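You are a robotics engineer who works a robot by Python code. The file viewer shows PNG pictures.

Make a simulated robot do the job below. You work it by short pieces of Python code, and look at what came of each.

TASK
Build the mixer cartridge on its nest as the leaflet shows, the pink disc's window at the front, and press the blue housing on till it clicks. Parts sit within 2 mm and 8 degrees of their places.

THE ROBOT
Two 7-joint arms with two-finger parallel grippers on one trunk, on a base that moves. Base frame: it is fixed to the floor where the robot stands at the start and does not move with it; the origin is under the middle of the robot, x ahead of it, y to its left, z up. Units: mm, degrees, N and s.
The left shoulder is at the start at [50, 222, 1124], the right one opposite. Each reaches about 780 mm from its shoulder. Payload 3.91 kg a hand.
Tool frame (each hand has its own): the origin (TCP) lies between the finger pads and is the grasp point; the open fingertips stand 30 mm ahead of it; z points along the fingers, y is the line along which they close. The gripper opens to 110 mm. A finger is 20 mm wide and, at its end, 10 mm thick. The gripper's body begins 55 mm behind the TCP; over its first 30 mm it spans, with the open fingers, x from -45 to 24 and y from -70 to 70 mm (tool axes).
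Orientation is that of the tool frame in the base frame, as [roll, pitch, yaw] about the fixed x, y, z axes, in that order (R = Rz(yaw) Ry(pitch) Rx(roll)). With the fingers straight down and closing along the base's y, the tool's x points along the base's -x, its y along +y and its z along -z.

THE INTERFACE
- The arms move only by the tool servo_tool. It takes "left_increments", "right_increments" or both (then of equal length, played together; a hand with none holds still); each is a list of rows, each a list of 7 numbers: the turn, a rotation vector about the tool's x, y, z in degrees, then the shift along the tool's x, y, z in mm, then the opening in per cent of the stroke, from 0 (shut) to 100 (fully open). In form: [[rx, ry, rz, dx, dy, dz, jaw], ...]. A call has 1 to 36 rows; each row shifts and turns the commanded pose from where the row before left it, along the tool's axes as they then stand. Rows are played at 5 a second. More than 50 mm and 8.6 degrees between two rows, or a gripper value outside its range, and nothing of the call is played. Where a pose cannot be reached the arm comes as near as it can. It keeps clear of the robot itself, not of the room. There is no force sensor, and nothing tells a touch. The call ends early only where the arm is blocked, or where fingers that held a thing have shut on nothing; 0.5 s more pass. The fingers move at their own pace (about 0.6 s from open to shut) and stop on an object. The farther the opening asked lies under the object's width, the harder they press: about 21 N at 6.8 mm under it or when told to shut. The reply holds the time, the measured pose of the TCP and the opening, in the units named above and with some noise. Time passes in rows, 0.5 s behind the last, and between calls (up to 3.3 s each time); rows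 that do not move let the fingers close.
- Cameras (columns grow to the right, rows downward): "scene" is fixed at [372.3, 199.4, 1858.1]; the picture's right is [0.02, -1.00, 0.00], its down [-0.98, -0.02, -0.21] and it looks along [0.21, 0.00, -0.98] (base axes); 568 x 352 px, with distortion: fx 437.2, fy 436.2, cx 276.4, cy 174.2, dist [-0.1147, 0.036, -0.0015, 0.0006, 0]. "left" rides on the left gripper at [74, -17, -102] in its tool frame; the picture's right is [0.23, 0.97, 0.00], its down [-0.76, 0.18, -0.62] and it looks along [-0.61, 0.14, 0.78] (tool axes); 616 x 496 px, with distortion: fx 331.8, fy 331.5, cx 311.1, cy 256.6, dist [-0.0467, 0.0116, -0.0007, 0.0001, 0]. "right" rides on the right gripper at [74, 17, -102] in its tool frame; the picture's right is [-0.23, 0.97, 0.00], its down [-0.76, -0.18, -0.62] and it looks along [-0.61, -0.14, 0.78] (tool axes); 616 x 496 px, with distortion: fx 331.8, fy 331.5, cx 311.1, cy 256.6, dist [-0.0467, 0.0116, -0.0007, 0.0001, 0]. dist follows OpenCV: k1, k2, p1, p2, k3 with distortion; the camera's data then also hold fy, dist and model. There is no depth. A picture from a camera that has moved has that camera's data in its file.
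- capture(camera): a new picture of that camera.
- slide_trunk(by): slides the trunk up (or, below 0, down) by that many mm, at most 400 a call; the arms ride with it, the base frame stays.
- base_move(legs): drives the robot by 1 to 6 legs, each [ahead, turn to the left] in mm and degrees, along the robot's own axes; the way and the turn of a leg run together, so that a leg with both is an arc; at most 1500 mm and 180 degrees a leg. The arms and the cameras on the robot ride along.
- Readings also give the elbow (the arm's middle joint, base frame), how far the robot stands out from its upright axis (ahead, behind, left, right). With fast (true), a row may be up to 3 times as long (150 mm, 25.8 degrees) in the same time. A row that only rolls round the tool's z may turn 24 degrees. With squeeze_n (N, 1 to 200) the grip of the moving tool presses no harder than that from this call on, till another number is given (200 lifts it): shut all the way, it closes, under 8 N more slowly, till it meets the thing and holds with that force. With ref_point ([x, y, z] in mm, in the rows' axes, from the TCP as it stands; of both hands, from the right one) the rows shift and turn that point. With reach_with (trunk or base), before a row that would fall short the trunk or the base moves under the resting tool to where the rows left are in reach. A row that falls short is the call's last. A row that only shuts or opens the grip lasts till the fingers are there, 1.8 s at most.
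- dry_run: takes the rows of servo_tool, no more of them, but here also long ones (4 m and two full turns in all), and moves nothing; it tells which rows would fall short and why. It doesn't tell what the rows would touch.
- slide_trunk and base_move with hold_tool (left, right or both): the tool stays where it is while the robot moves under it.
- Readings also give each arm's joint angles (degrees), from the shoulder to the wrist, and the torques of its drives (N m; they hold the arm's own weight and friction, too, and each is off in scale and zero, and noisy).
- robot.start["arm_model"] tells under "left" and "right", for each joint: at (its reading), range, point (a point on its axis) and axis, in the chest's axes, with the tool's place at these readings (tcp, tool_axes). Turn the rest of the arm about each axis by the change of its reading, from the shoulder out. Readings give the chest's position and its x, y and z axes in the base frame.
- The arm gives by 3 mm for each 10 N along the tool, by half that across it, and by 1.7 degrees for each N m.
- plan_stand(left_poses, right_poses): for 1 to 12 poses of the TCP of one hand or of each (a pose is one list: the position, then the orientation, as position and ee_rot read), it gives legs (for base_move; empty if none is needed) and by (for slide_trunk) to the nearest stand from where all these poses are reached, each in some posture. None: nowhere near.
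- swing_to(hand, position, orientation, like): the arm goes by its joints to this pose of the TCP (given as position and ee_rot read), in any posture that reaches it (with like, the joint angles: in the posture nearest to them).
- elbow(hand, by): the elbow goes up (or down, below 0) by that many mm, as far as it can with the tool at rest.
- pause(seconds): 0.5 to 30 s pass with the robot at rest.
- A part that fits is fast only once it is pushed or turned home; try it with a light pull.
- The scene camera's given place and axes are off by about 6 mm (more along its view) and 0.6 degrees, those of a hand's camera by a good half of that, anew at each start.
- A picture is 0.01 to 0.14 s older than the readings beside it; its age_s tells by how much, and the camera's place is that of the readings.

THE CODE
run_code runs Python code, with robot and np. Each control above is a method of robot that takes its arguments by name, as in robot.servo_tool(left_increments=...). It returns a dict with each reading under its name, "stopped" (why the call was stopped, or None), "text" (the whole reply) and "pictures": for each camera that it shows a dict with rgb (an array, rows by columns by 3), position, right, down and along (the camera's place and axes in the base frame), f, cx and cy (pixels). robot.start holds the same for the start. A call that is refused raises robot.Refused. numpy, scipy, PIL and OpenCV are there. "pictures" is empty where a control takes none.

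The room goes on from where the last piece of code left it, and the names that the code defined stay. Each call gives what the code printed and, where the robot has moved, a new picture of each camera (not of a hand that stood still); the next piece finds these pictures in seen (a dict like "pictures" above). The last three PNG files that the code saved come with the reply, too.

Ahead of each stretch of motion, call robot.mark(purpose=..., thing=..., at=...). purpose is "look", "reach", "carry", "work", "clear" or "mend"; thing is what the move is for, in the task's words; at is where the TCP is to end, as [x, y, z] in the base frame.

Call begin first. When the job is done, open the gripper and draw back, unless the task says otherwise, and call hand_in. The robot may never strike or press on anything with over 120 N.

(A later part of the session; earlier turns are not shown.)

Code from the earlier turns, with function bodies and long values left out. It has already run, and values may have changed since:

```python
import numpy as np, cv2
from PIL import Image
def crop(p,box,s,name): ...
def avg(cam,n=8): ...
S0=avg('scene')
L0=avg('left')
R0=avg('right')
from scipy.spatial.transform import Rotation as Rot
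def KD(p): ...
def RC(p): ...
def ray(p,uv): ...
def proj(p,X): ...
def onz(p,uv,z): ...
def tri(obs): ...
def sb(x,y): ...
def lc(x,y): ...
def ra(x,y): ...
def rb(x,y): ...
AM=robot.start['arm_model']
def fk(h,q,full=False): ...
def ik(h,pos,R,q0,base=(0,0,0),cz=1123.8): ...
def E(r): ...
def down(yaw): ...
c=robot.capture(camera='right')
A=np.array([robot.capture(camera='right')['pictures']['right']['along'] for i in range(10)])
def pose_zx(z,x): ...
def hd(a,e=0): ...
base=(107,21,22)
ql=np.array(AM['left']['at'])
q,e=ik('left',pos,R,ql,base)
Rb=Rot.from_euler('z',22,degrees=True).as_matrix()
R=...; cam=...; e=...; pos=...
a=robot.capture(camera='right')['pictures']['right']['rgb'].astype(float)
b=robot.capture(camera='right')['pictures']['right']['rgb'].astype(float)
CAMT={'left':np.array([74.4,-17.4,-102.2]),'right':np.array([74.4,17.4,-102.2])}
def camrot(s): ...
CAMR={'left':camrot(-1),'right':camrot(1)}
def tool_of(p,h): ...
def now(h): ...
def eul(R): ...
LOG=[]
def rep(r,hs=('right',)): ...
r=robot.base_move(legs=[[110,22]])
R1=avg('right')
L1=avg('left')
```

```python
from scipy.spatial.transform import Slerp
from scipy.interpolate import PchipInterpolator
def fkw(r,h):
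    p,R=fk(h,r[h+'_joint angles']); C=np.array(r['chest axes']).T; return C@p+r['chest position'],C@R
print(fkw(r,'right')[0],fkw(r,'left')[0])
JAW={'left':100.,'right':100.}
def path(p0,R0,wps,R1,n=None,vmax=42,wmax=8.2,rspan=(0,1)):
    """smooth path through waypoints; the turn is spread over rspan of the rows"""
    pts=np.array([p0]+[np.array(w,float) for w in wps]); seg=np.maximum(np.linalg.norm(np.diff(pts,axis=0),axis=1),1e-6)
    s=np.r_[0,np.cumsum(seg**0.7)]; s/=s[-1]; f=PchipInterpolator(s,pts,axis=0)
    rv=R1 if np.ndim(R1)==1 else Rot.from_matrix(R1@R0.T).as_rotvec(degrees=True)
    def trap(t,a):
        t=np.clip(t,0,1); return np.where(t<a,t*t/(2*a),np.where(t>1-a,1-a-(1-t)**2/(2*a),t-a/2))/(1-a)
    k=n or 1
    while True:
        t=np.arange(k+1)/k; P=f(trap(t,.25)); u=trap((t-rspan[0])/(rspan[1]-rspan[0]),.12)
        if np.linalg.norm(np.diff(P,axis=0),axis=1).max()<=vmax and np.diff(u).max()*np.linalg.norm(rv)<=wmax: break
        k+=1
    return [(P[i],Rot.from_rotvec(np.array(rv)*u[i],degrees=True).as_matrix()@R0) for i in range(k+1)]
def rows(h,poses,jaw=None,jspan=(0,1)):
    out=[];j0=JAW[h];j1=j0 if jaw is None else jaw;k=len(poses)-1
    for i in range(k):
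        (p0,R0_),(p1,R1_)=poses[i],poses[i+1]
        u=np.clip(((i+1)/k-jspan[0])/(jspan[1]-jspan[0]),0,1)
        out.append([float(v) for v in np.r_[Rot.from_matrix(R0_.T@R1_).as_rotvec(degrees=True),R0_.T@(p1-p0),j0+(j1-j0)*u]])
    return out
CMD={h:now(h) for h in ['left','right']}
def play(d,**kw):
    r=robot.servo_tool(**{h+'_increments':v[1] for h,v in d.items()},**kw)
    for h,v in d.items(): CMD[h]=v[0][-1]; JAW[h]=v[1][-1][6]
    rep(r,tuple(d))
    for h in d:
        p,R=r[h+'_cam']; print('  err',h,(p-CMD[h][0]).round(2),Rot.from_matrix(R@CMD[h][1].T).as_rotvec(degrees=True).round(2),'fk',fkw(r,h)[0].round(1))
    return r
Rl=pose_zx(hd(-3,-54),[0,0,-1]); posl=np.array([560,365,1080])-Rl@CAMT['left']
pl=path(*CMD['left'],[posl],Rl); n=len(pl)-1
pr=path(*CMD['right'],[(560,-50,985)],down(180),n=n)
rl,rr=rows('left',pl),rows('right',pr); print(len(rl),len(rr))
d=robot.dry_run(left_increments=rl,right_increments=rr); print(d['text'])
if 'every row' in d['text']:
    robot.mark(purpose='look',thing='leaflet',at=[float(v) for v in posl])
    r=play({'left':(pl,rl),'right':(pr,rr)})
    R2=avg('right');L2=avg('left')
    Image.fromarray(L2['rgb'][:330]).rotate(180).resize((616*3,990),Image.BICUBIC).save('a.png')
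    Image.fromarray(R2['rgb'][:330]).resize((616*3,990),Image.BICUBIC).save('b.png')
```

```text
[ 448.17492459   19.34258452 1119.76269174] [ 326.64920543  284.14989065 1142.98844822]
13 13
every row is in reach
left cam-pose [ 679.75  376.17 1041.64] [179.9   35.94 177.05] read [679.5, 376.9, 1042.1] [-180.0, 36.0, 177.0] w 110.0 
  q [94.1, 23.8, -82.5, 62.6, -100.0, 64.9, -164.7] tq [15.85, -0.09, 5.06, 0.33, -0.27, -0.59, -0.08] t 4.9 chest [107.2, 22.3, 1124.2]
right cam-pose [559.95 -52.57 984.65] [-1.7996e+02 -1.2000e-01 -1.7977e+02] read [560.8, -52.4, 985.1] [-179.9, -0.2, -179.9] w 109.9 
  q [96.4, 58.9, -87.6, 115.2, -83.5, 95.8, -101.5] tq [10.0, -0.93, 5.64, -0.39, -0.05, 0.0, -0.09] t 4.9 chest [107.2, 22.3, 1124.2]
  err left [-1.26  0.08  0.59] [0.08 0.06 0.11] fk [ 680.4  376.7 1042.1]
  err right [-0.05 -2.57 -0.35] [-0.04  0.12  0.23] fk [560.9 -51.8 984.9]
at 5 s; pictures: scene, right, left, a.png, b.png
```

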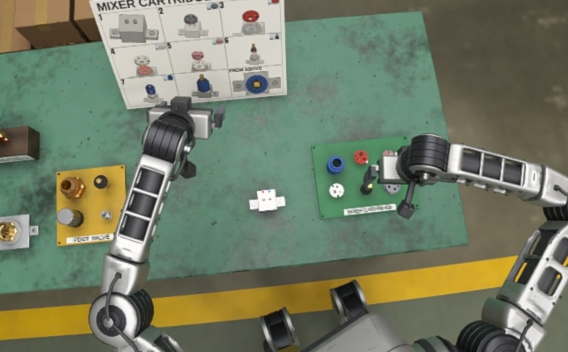

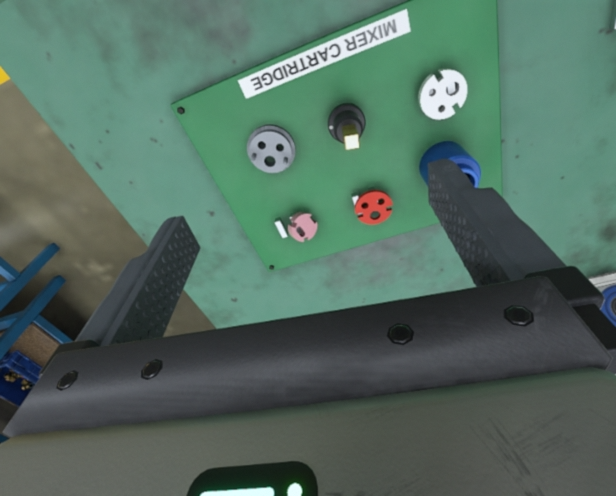

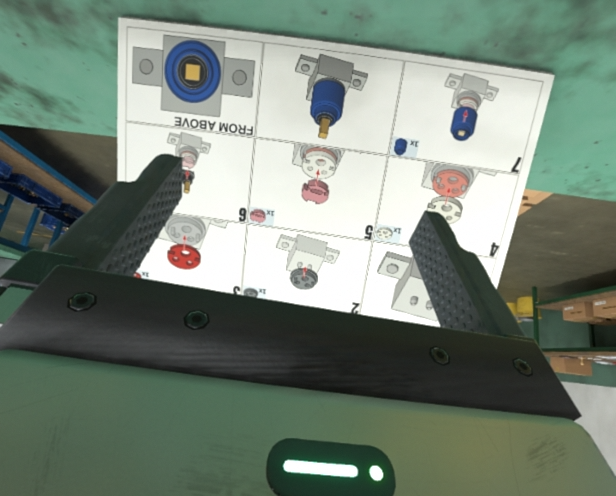

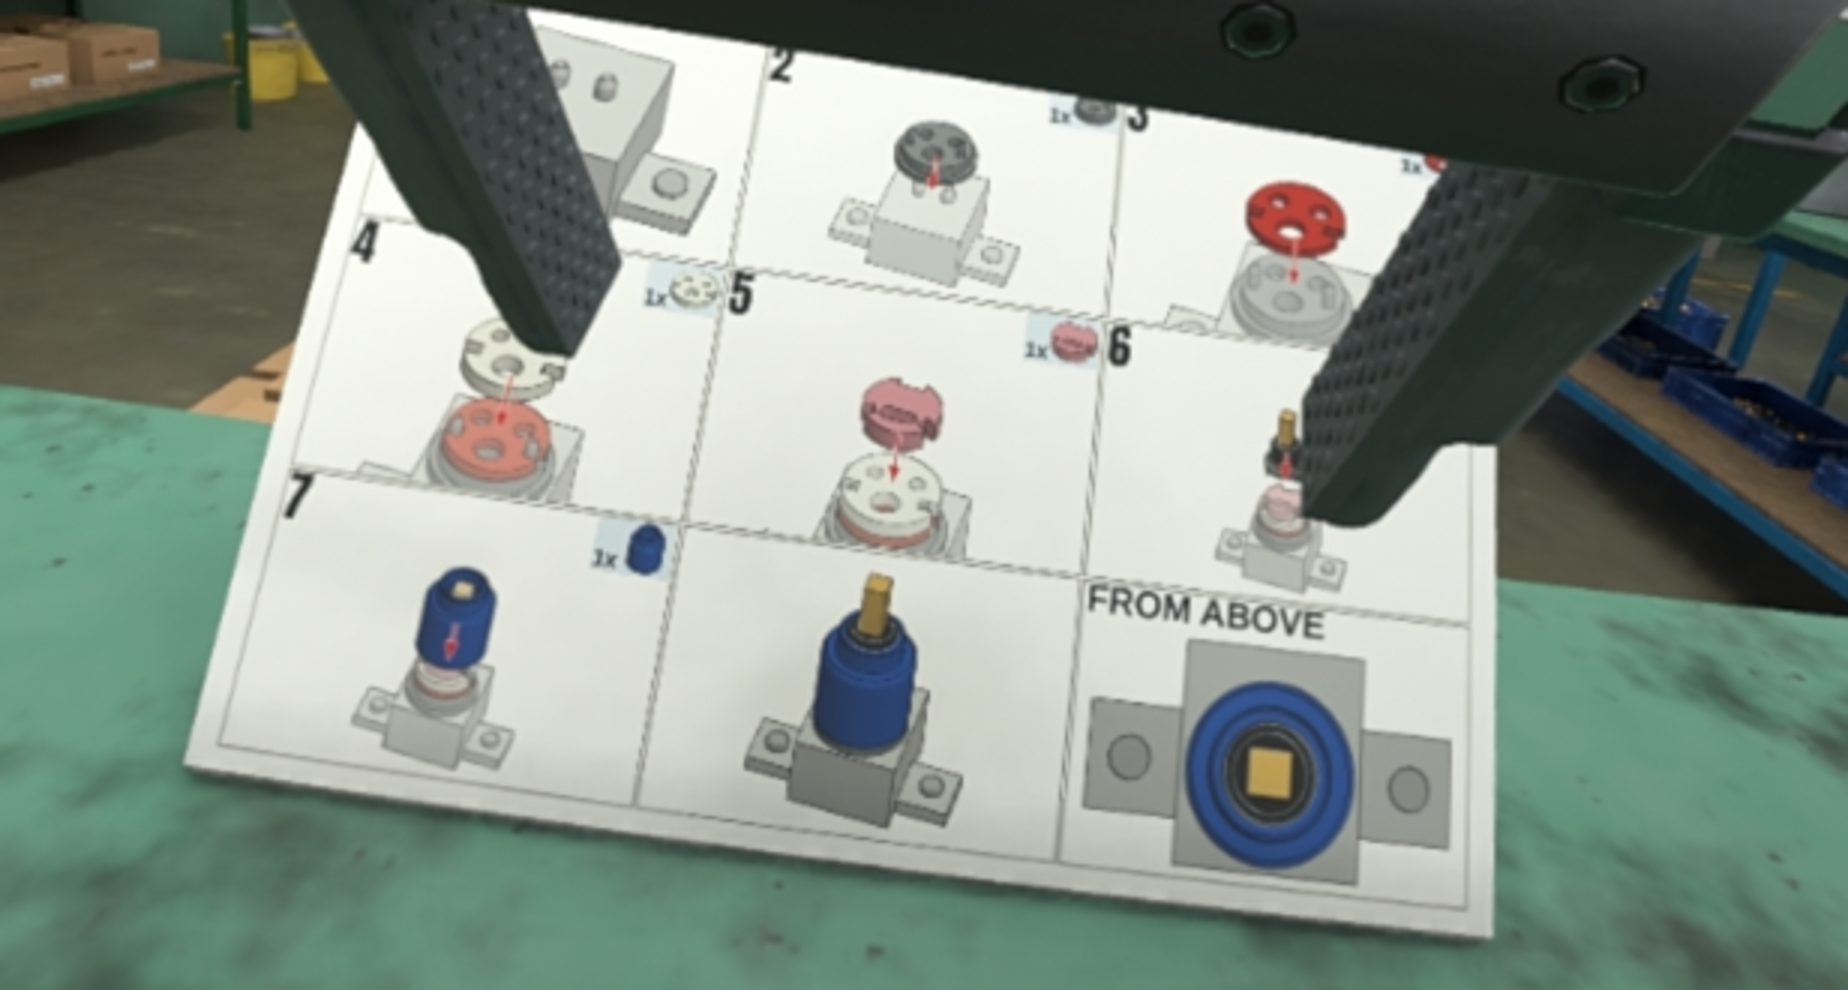

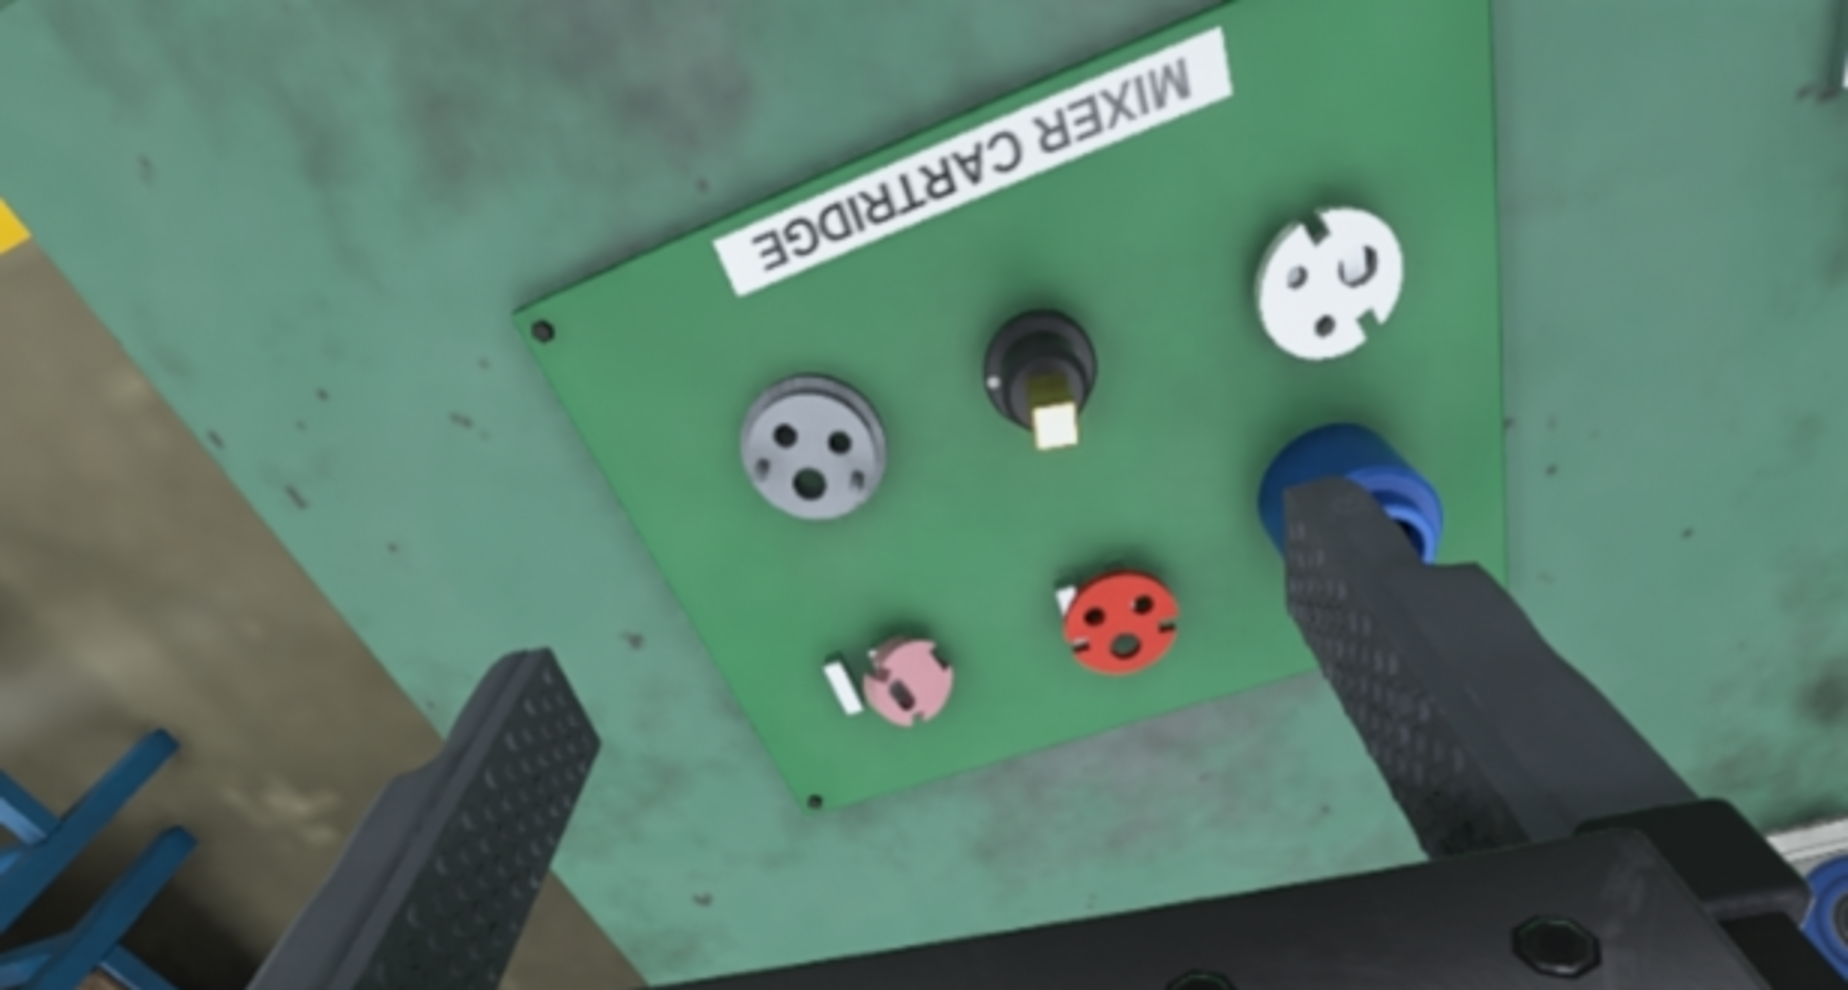

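```python
def tiles(items,name,cols=3,size=560):
    n=len(items);W=Image.new('RGB',(size*min(cols,n),size*((n+cols-1)//cols)))
    for i,it in enumerate(items):
        p,c,hw=it[:3]; c=np.round(c).astype(int)
        im=Image.fromarray(p['rgb']).crop((c[0]-hw,c[1]-hw,c[0]+hw,c[1]+hw)).resize((size,size),Image.LANCZOS)
        if len(it)>3 and it[3]: im=im.rotate(it[3])
        if len(it)>4: im=Image.fromarray((255*(np.array(im)/255.)**it[4]).astype(np.uint8))
        W.paste(im,(size*(i%cols),size*(i//cols)))
    W.save(name)
tiles([(L2,(303,265),35,180),(L2,(186,243),35,180),(L2,(448,194),35,180),(L2,(317,176),35,180),(L2,(186,168),30,180,.6),(L2,(465,112),35,180)],'a.png')
tiles([(R2,(271,149),35),(R2,(373,207),35),(R2,(443,94),35),(R2,(298,227),28),(R2,(347,126),35,0,.5),(R1,(314,226),28)],'b.png')
tiles([(R1,(214,178),25),(R1,(267,230),25),(R1,(319,184),25),(R1,(217,228),20),(R1,(262,183),22,0,.5),(R0,(416,250),22,0,.5)],'c.png')
```

```text
at 5 s; pictures: a.png, b.png, c.png
```

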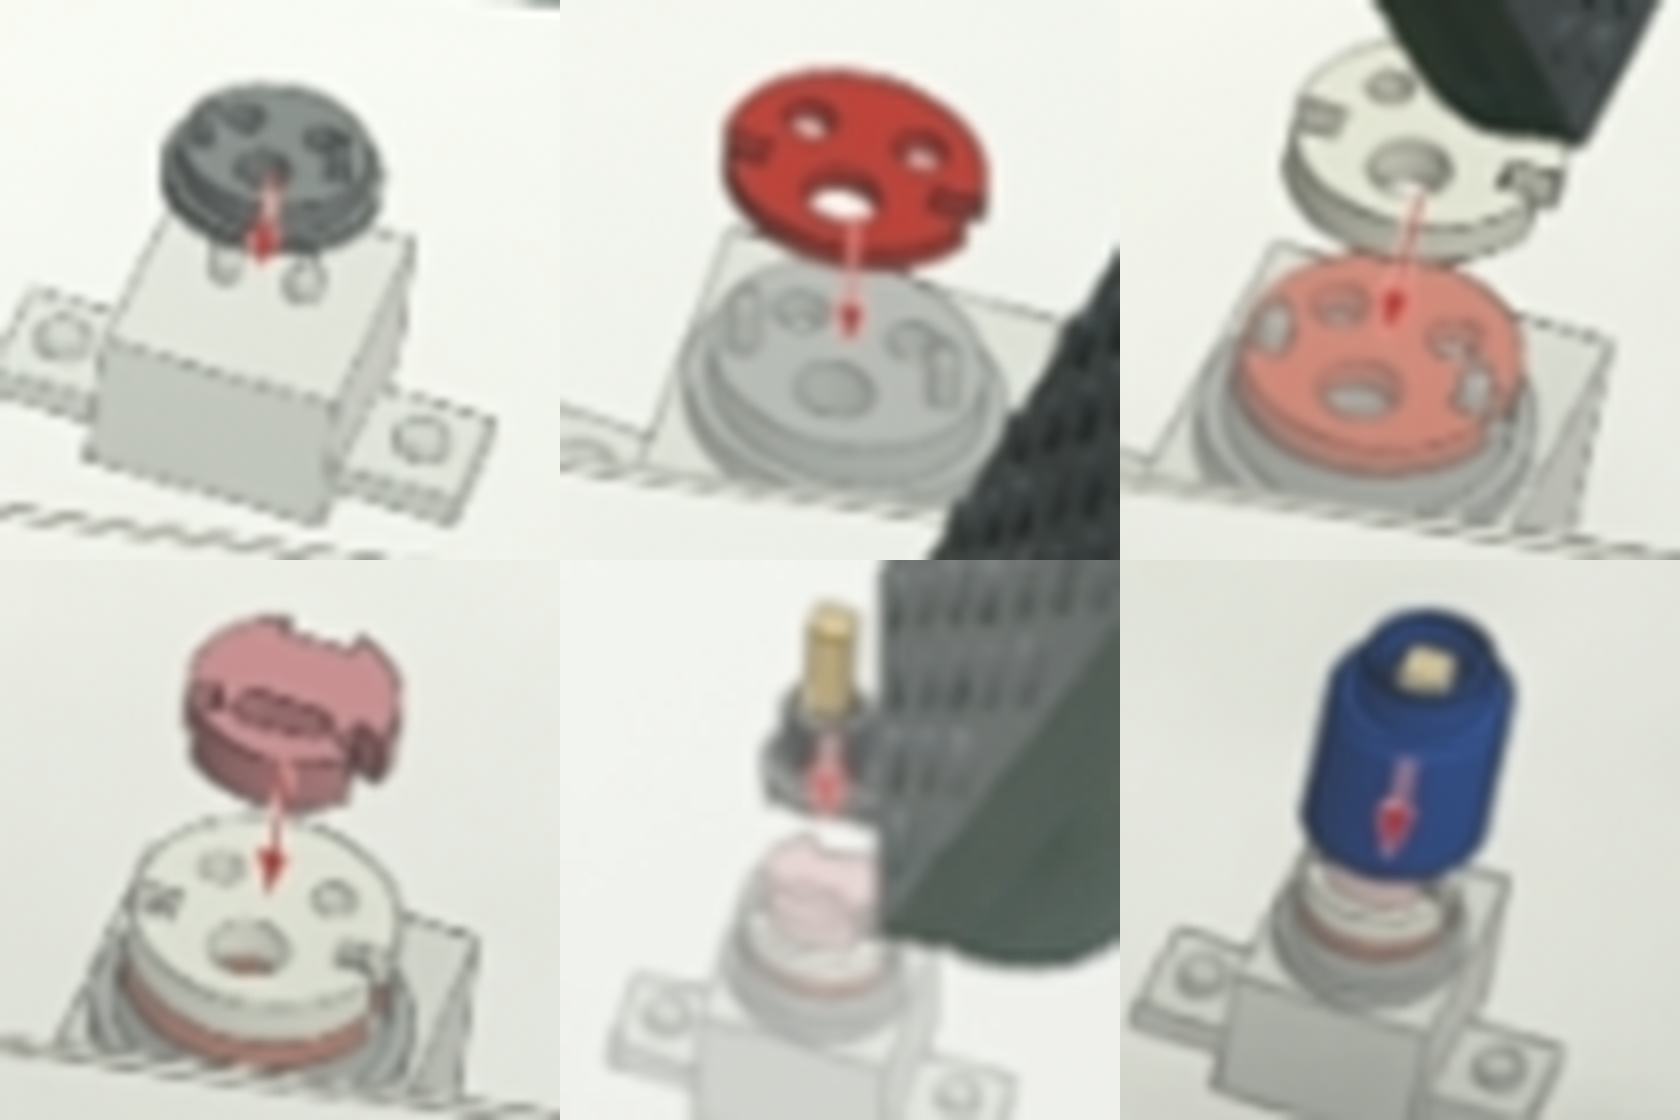

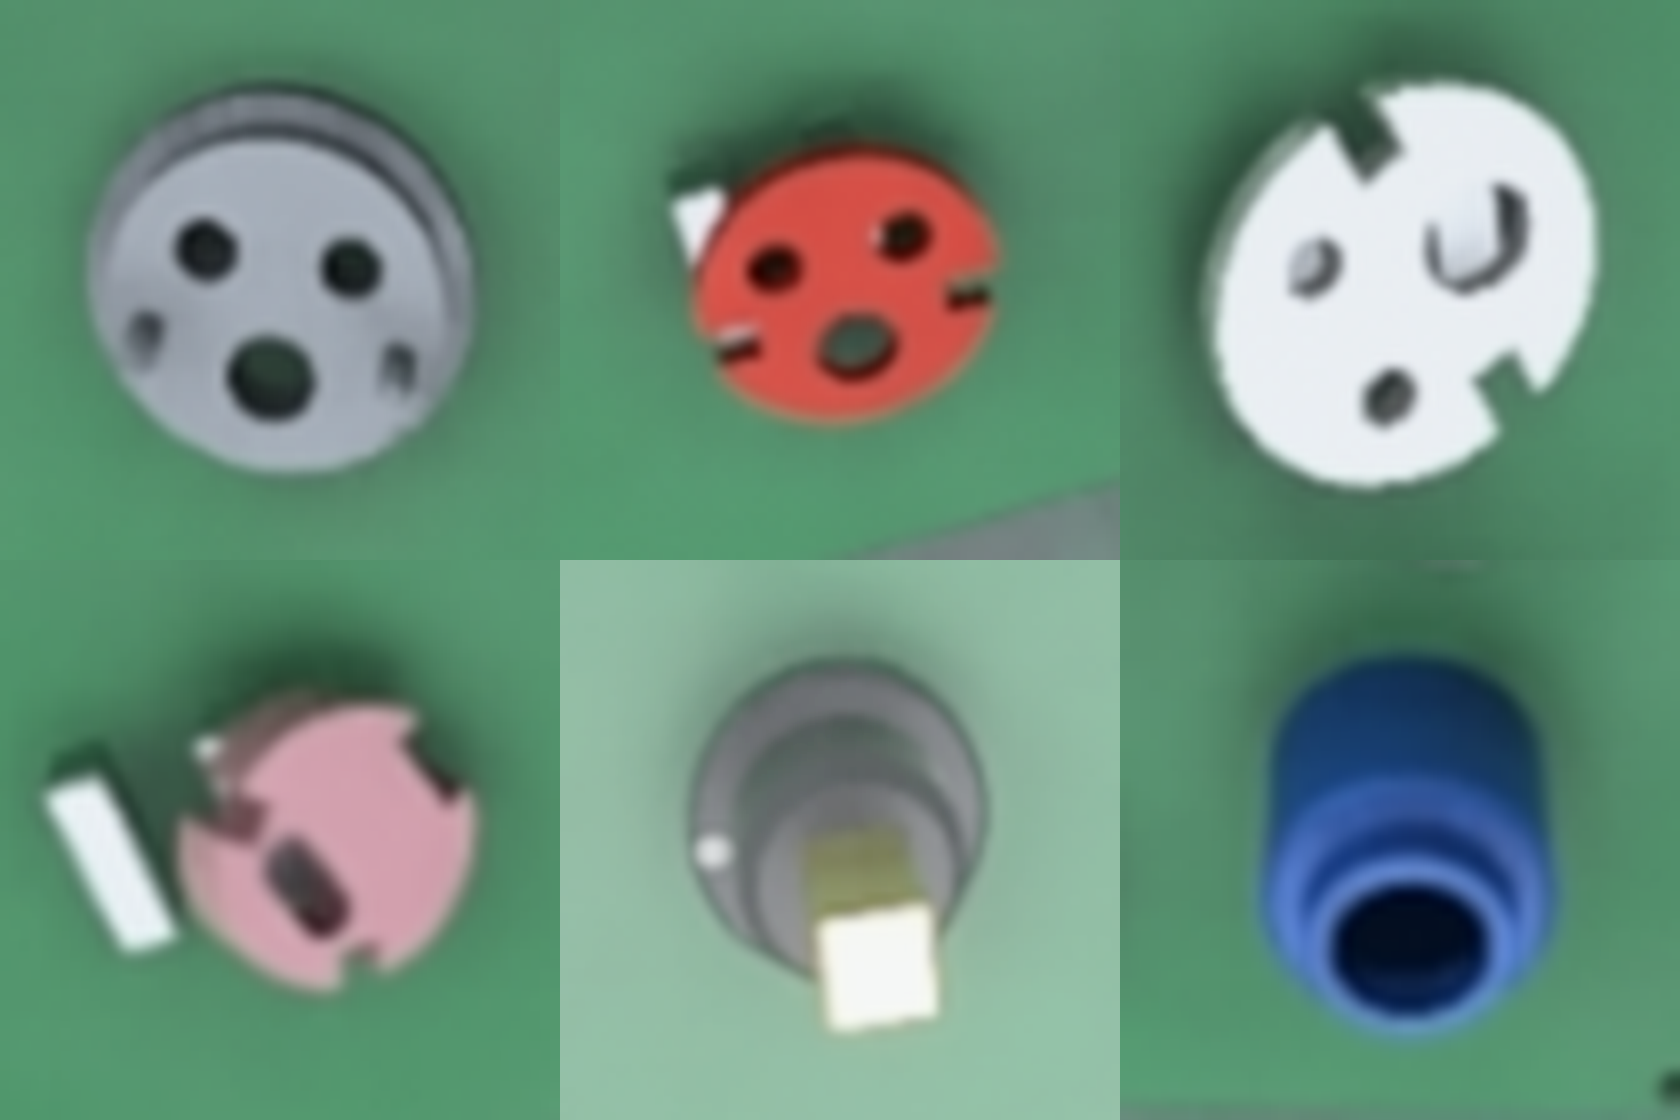

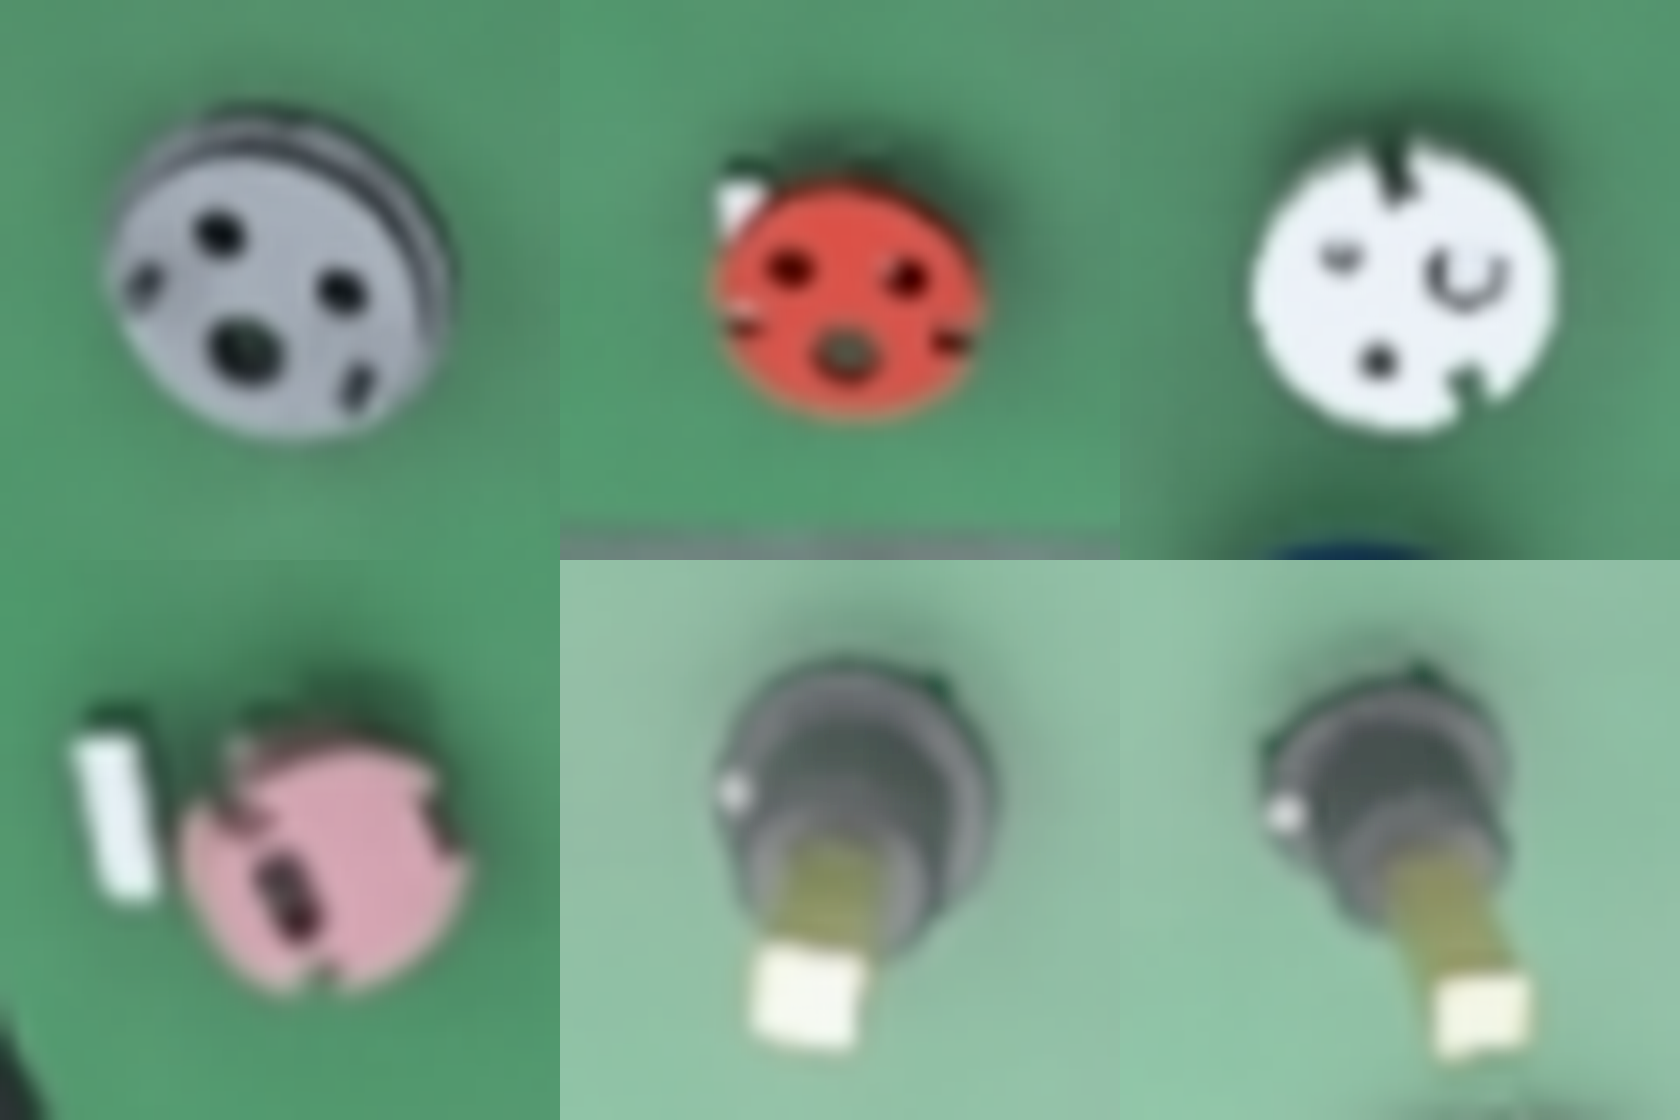

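```python
def tp(c,hw,x,y,size=560):
    return np.round(c)-hw+np.array([x%size,y%size])*2*hw/size-.5
F={'g_s1':((271,149),35,(205,250),(214,178),25,(220,233)),
'g_s2':((271,149),35,(351,267),(214,178),25,(342,291)),
'g_big':((271,149),35,(271,379),(214,178),25,(246,353)),
'r_s1':((373,207),35,(775,268),(267,230),25,(790,269)),
'r_s2':((373,207),35,(903,237),(267,230),25,(904,278)),
'r_big':((373,207),35,(858,346),(267,230),25,(847,356)),
'w_s1':((443,94),35,(1315,268),(319,184),25,(1341,253)),
'w_s2':((443,94),35,(1389,398),(319,184),25,(1379,362)),
'w_big':((443,94),35,(1478,238),(319,184),25,(1466,272)),
'p_win':((298,227),28,(308,888),(217,228),20,(288,897)),
'p_c1':((298,227),28,(417,712),(217,228),20,(437,773)),
'p_c2':((298,227),28,(472,792),(217,228),20,(470,853)),
'p_c3':((298,227),28,(182,818),(217,228),20,(195,803)),
'p_c4':((298,227),28,(340,990),(217,228),20,(303,992)),
'rail':((298,227),28,(110,863),(217,228),20,(117,819)),
'stemtop':((347,126),35,(879,968),(262,183),22,(808,995)),
'stemdot':((347,126),35,(713,852),(262,183),22,(734,791))}
X={}
for k,(c,hw,a,c2,hw2,b) in F.items():
    t=tri([(R2,tp(c,hw,*a)),(R1,tp(c2,hw2,*b))]);X[k]=t[0];print(k,t)
for s in 'grw':
    d=X[s+'_big']-(X[s+'_s1']+X[s+'_s2'])/2;print(s,np.degrees(np.arctan2(d[1],d[0])),np.linalg.norm(d),np.linalg.norm(X[s+'_s1']-X[s+'_s2']))
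print(tri([(R2,np.array((542/3-.5,331/3-.5))),(R1,np.array((164,135)))]))
```

```text
g_s1 (array([566.8, -93.1, 830.2]), [array([ 1.7, -0.2]), array([-1.1, -0.2])])
g_s2 (array([572.1, -79.7, 829.5]), [array([ 1.8, -0. ]), array([-1.1, -0.4])])
g_big (array([580.2, -90.1, 832.3]), [array([ 1.8, -0.2]), array([-1.1, -0.2])])
r_s1 (array([648.6, -20.9, 815.8]), [array([1.3, 1.4]), array([-0.5, -1.1])])
r_s2 (array([648.2,  -5.9, 815.2]), [array([1.2, 1.4]), array([-0.4, -1.1])])
r_big (array([663.5, -12.5, 812.7]), [array([1.1, 1.5]), array([-0.4, -1.1])])
w_s1 (array([560.9,  40.9, 820.4]), [array([1.9, 1.5]), array([-0.7, -1.2])])
w_s2 (array([574.5,  47.8, 819.8]), [array([1.6, 1.5]), array([-0.6, -1.1])])
w_big (array([561.8,  56.1, 819.1]), [array([1.6, 1.5]), array([-0.6, -1.1])])
p_win (array([648.1, -81.5, 838.9]), [array([1.6, 0.6]), array([-0.9, -0.7])])
p_c1 (array([642.7, -70.1, 821.6]), [array([1.6, 0.7]), array([-0.9, -0.8])])
p_c2 (array([658.2, -68.2, 812.6]), [array([1.5, 0.8]), array([-0.8, -0.8])])
p_c3 (array([632.7, -88.4, 847.5]), [array([1.8, 0.1]), array([-1.1, -0.4])])
p_c4 (array([674.1, -84.9, 819.1]), [array([1.8, 0.9]), array([-1. , -0.9])])
rail (array([632. , -94.3, 853.1]), [array([ 1.7, -0.1]), array([-1.1, -0.3])])
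stemtop (array([570.2, -24.9, 859.6]), [array([2.2, 1.1]), array([-1., -1.])])
stemdot (array([568.8, -37.3, 822.3]), [array([2.2, 0.7]), array([-1.2, -0.8])])
g -18.992748246467826 11.629918314416468 14.427057912131653
r 3.4109449553557374 15.38375766839809 15.017323330074499
w 116.6624928850274 13.186072197587917 15.262044423995123
(array([ 528.7, -146.6,  822.3]), [array([ 1.6, -0.9]), array([-1.2,  0.2])])
at 5 s; pictures: none, as the robot has not moved
```

```python
z=hd(-70,-25); x0=hd(-160); up=np.cross(x0,z); x=x0*np.cos(np.radians(20))+up*np.sin(np.radians(20))
Rl=pose_zx(z,x); v=z*np.cos(np.radians(16))-x*np.sin(np.radians(16)); cam=np.array([533,213,856])-220*v; posl=cam-Rl@CAMT['left']; print(posl,cam,posl+30*z)
pl=path(*CMD['left'],[(540,345,960),posl],Rl,rspan=(0,.85)); n=len(pl)-1
CMD['right']=(CMD['right'][0]+[0.5,-2.2,0],CMD['right'][1])
pr=path(*CMD['right'],[(581,-88,905)],down(161),n=8); rr=rows('right',pr,56)
rl=rows('left',pl,15)
d=robot.dry_run(left_increments=rl); print(d['text'],n)
d2=robot.dry_run(right_increments=rr); print(d2['text'])
if 'every row' in d['text'] and 'every row' in d2['text']:
    robot.mark(purpose='look',thing='nest',at=[float(v) for v in posl])
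    r=play({'left':(pl,rl)}); print(r['left_elbow'], r['right_position'],r['right_ee_rot'],now('right')[0])
    L3a=avg('left')
    robot.mark(purpose='reach',thing='grey base of the mixer cartridge',at=[581,-88,905])
    r=play({'right':(pr,rr)})
    R3=avg('right');L3=avg('left')
    Image.fromarray(L3['rgb'][:330]).resize((616*3,990),Image.BICUBIC).save('a.png')
    Image.fromarray(R3['rgb'][:330]).resize((616*3,990),Image.BICUBIC).save('b.png')
```

```text
[502.64093887 316.8155245  883.09877964] [416.89833637 365.37906875 964.17126749] [511.94020445 291.26600231 870.42023179]
every row is in reach 14
every row is in reach
left cam-pose [502.78 317.24 883.86] [-116.33  -18.22 -151.15] read [502.3, 316.5, 883.4] [-116.3, -18.4, -151.1] w 16.2 
  q [54.2, 47.6, -66.1, 82.2, -47.3, 60.9, -153.4] tq [11.57, 2.72, 5.18, 2.25, 0.61, -0.12, -0.09] t 8.0 chest [107.3, 22.3, 1123.6]
  err left [0.14 0.43 0.76] [-0.13  0.12  0.12] fk [501.8 317.9 883. ]
[157.5, 505.5, 1003.8] [560.7, -52.2, 985.4] [180.0, -0.1, -179.9] [559.94582337 -52.39719234 985.00950894]
right cam-pose [580.99 -87.34 906.03] [-179.89   -0.    161.1 ] read [580.8, -87.8, 905.7] [-179.9, 0.1, 161.0] w 62.1 
  q [87.1, 64.6, -91.9, 113.5, -93.0, 86.4, -90.0] tq [8.97, 0.25, 5.71, 0.65, -0.1, 0.0, -0.07] t 9.9 chest [107.3, 22.3, 1123.6]
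  err right [-0.01  0.66  1.03] [-0.1   0.04  0.1 ] fk [581.7 -87.1 906.2]
at 10 s; pictures: scene, right, left, a.png, b.png
```

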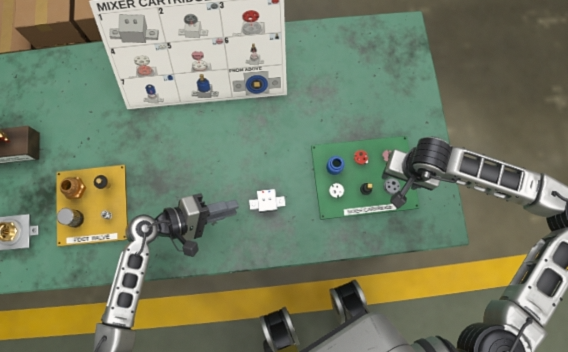

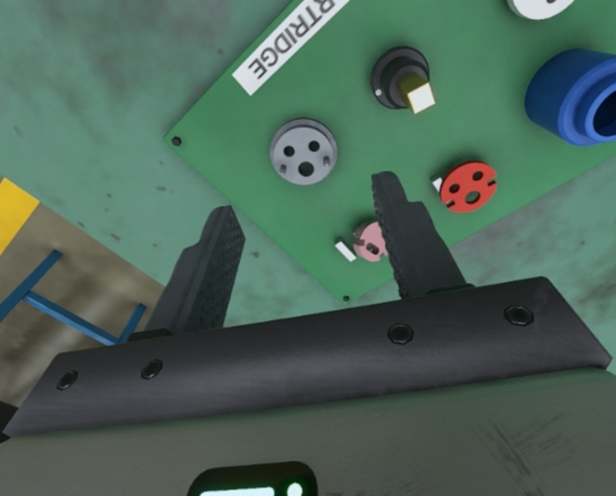

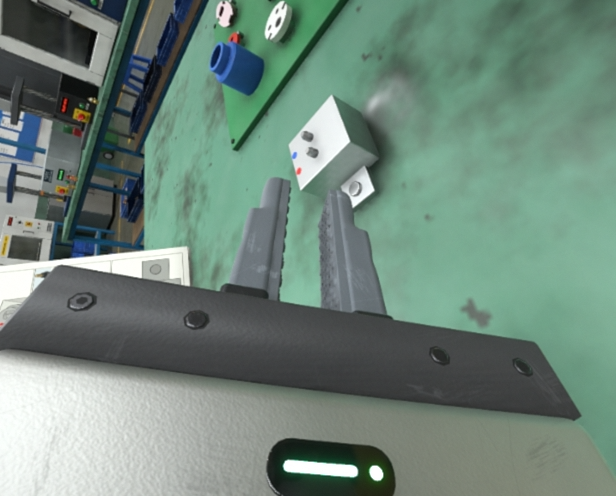

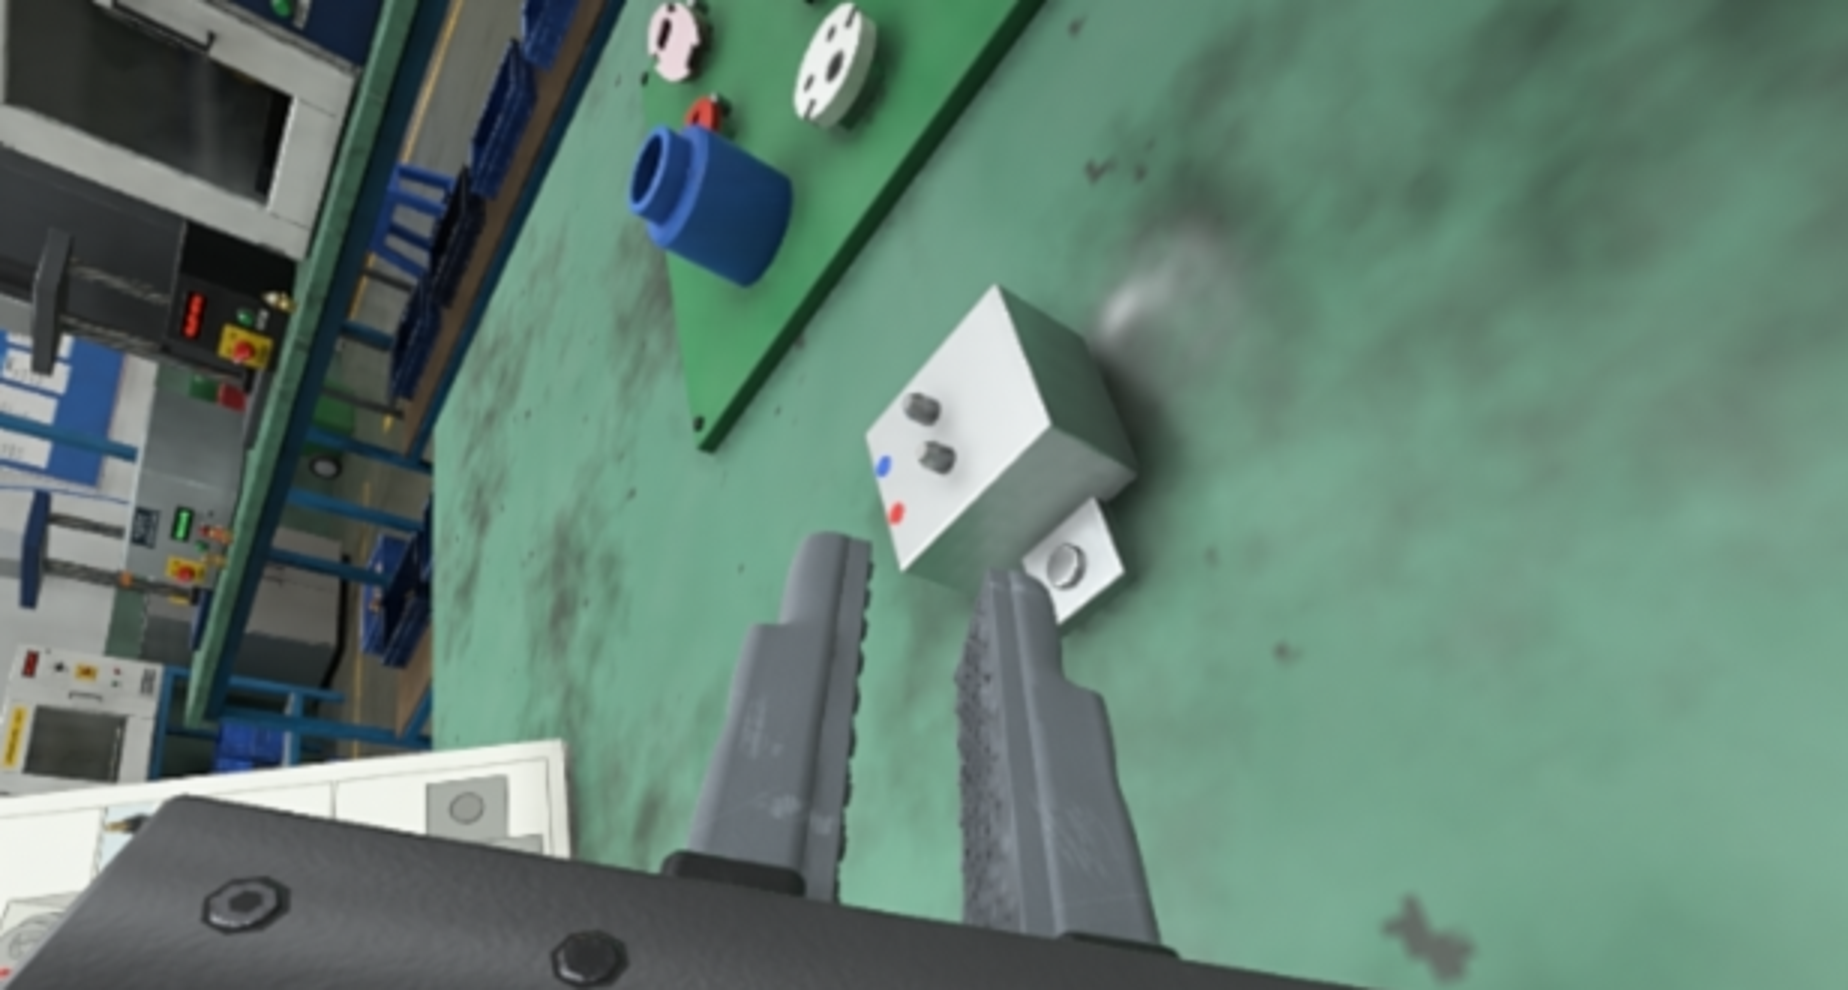

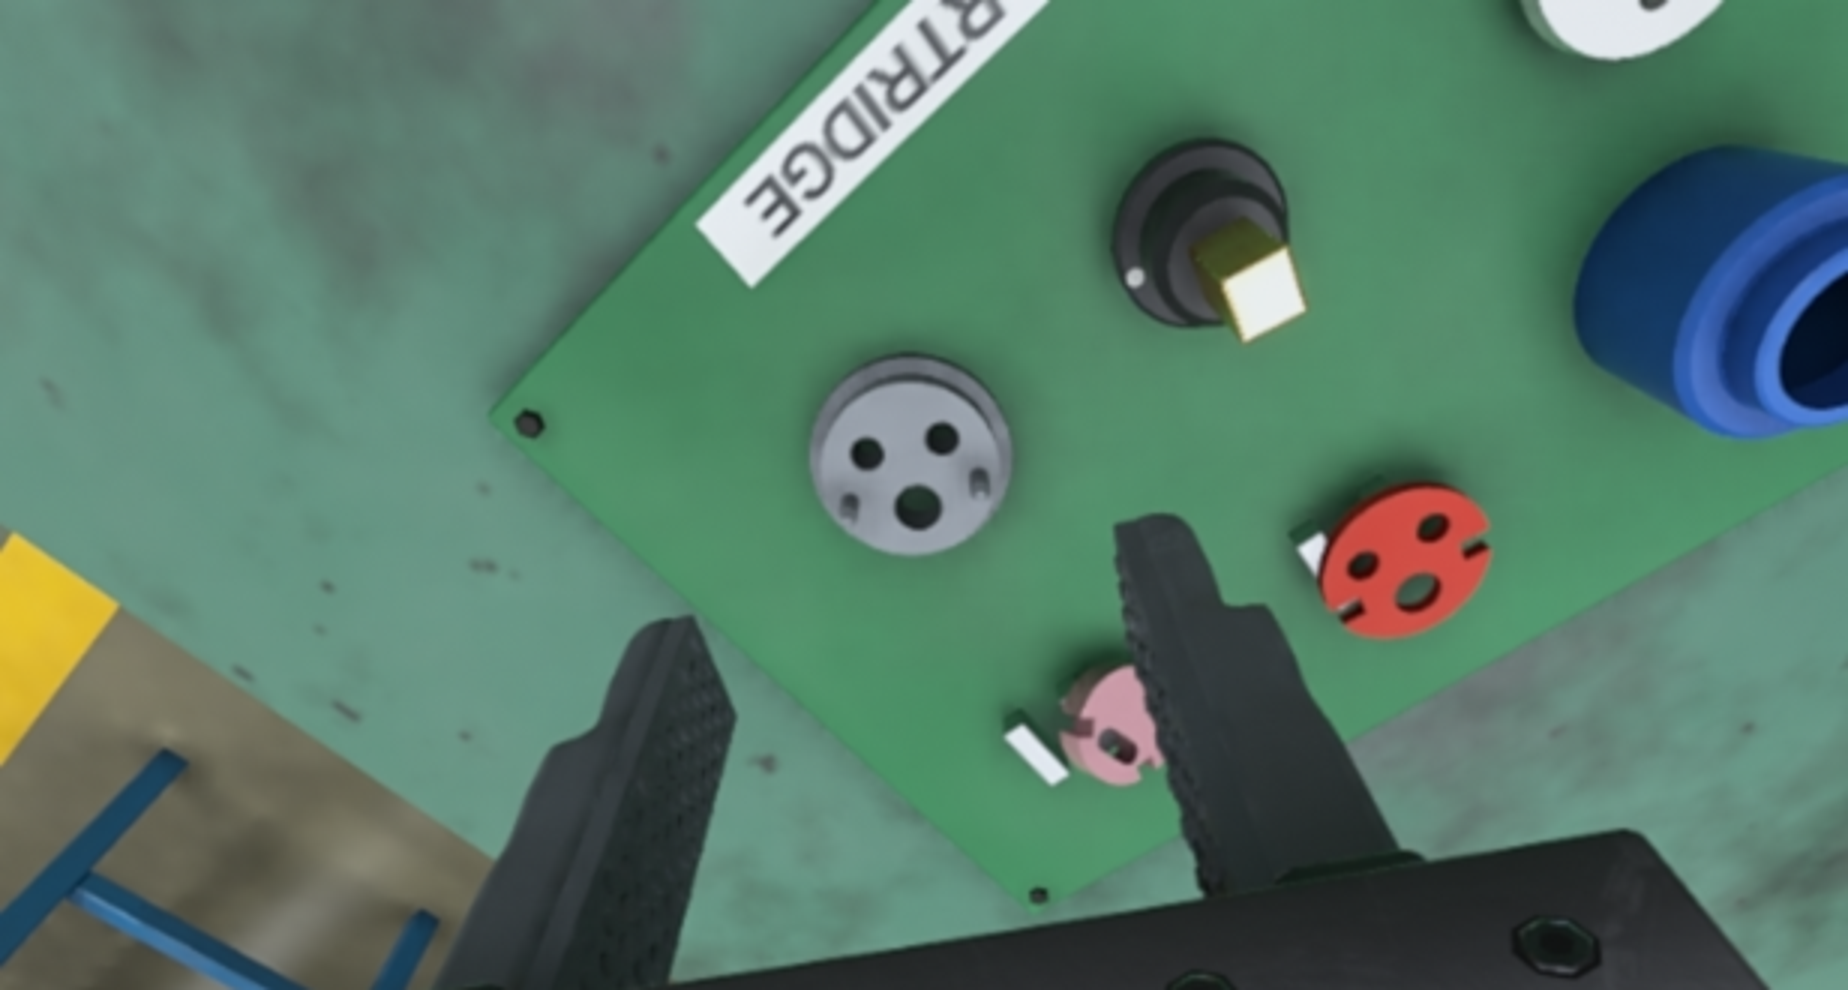

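```python
V={'S0':(S0,'scene'),'L0':(L0,'left'),'L1':(L1,'left'),'L3':(L3,'left'),'R0':(R0,'right'),'R1':(R1,'right'),'R2':(R2,'right'),'R3':(R3,'right')}
C={k:dict(v[0]) for k,v in V.items()}   # calibrated copies
def ortho(p,z,x0,x1,y0,y1,res,interp=cv2.INTER_CUBIC):
    xs=np.arange(x1,x0,-res); ys=np.arange(y1,y0,-res); Y,Xg=np.meshgrid(ys,xs)
    W=np.c_[Xg.ravel(),Y.ravel(),np.full(Xg.size,z)]
    Xc=(W-p['position'])@RC(p); ok=(Xc[:,2]>1)&(np.hypot(Xc[:,0],Xc[:,1])<1.5*Xc[:,2])
    uv=proj(p,W); uv[~ok]=-50
    uv=uv.reshape(*Xg.shape,2).astype(np.float32)
    return cv2.remap(p['rgb'],uv[...,0],uv[...,1],interp),uv
ims=[ortho(C[k],800,380,850,-280,450,1.4)[0] for k in V]
ims.append(ims[0]*0)
Image.fromarray(np.vstack([np.hstack(ims[i:i+3]) for i in (0,3,6)])).save('a.png')
```

```text
at 10 s; pictures: a.png
```

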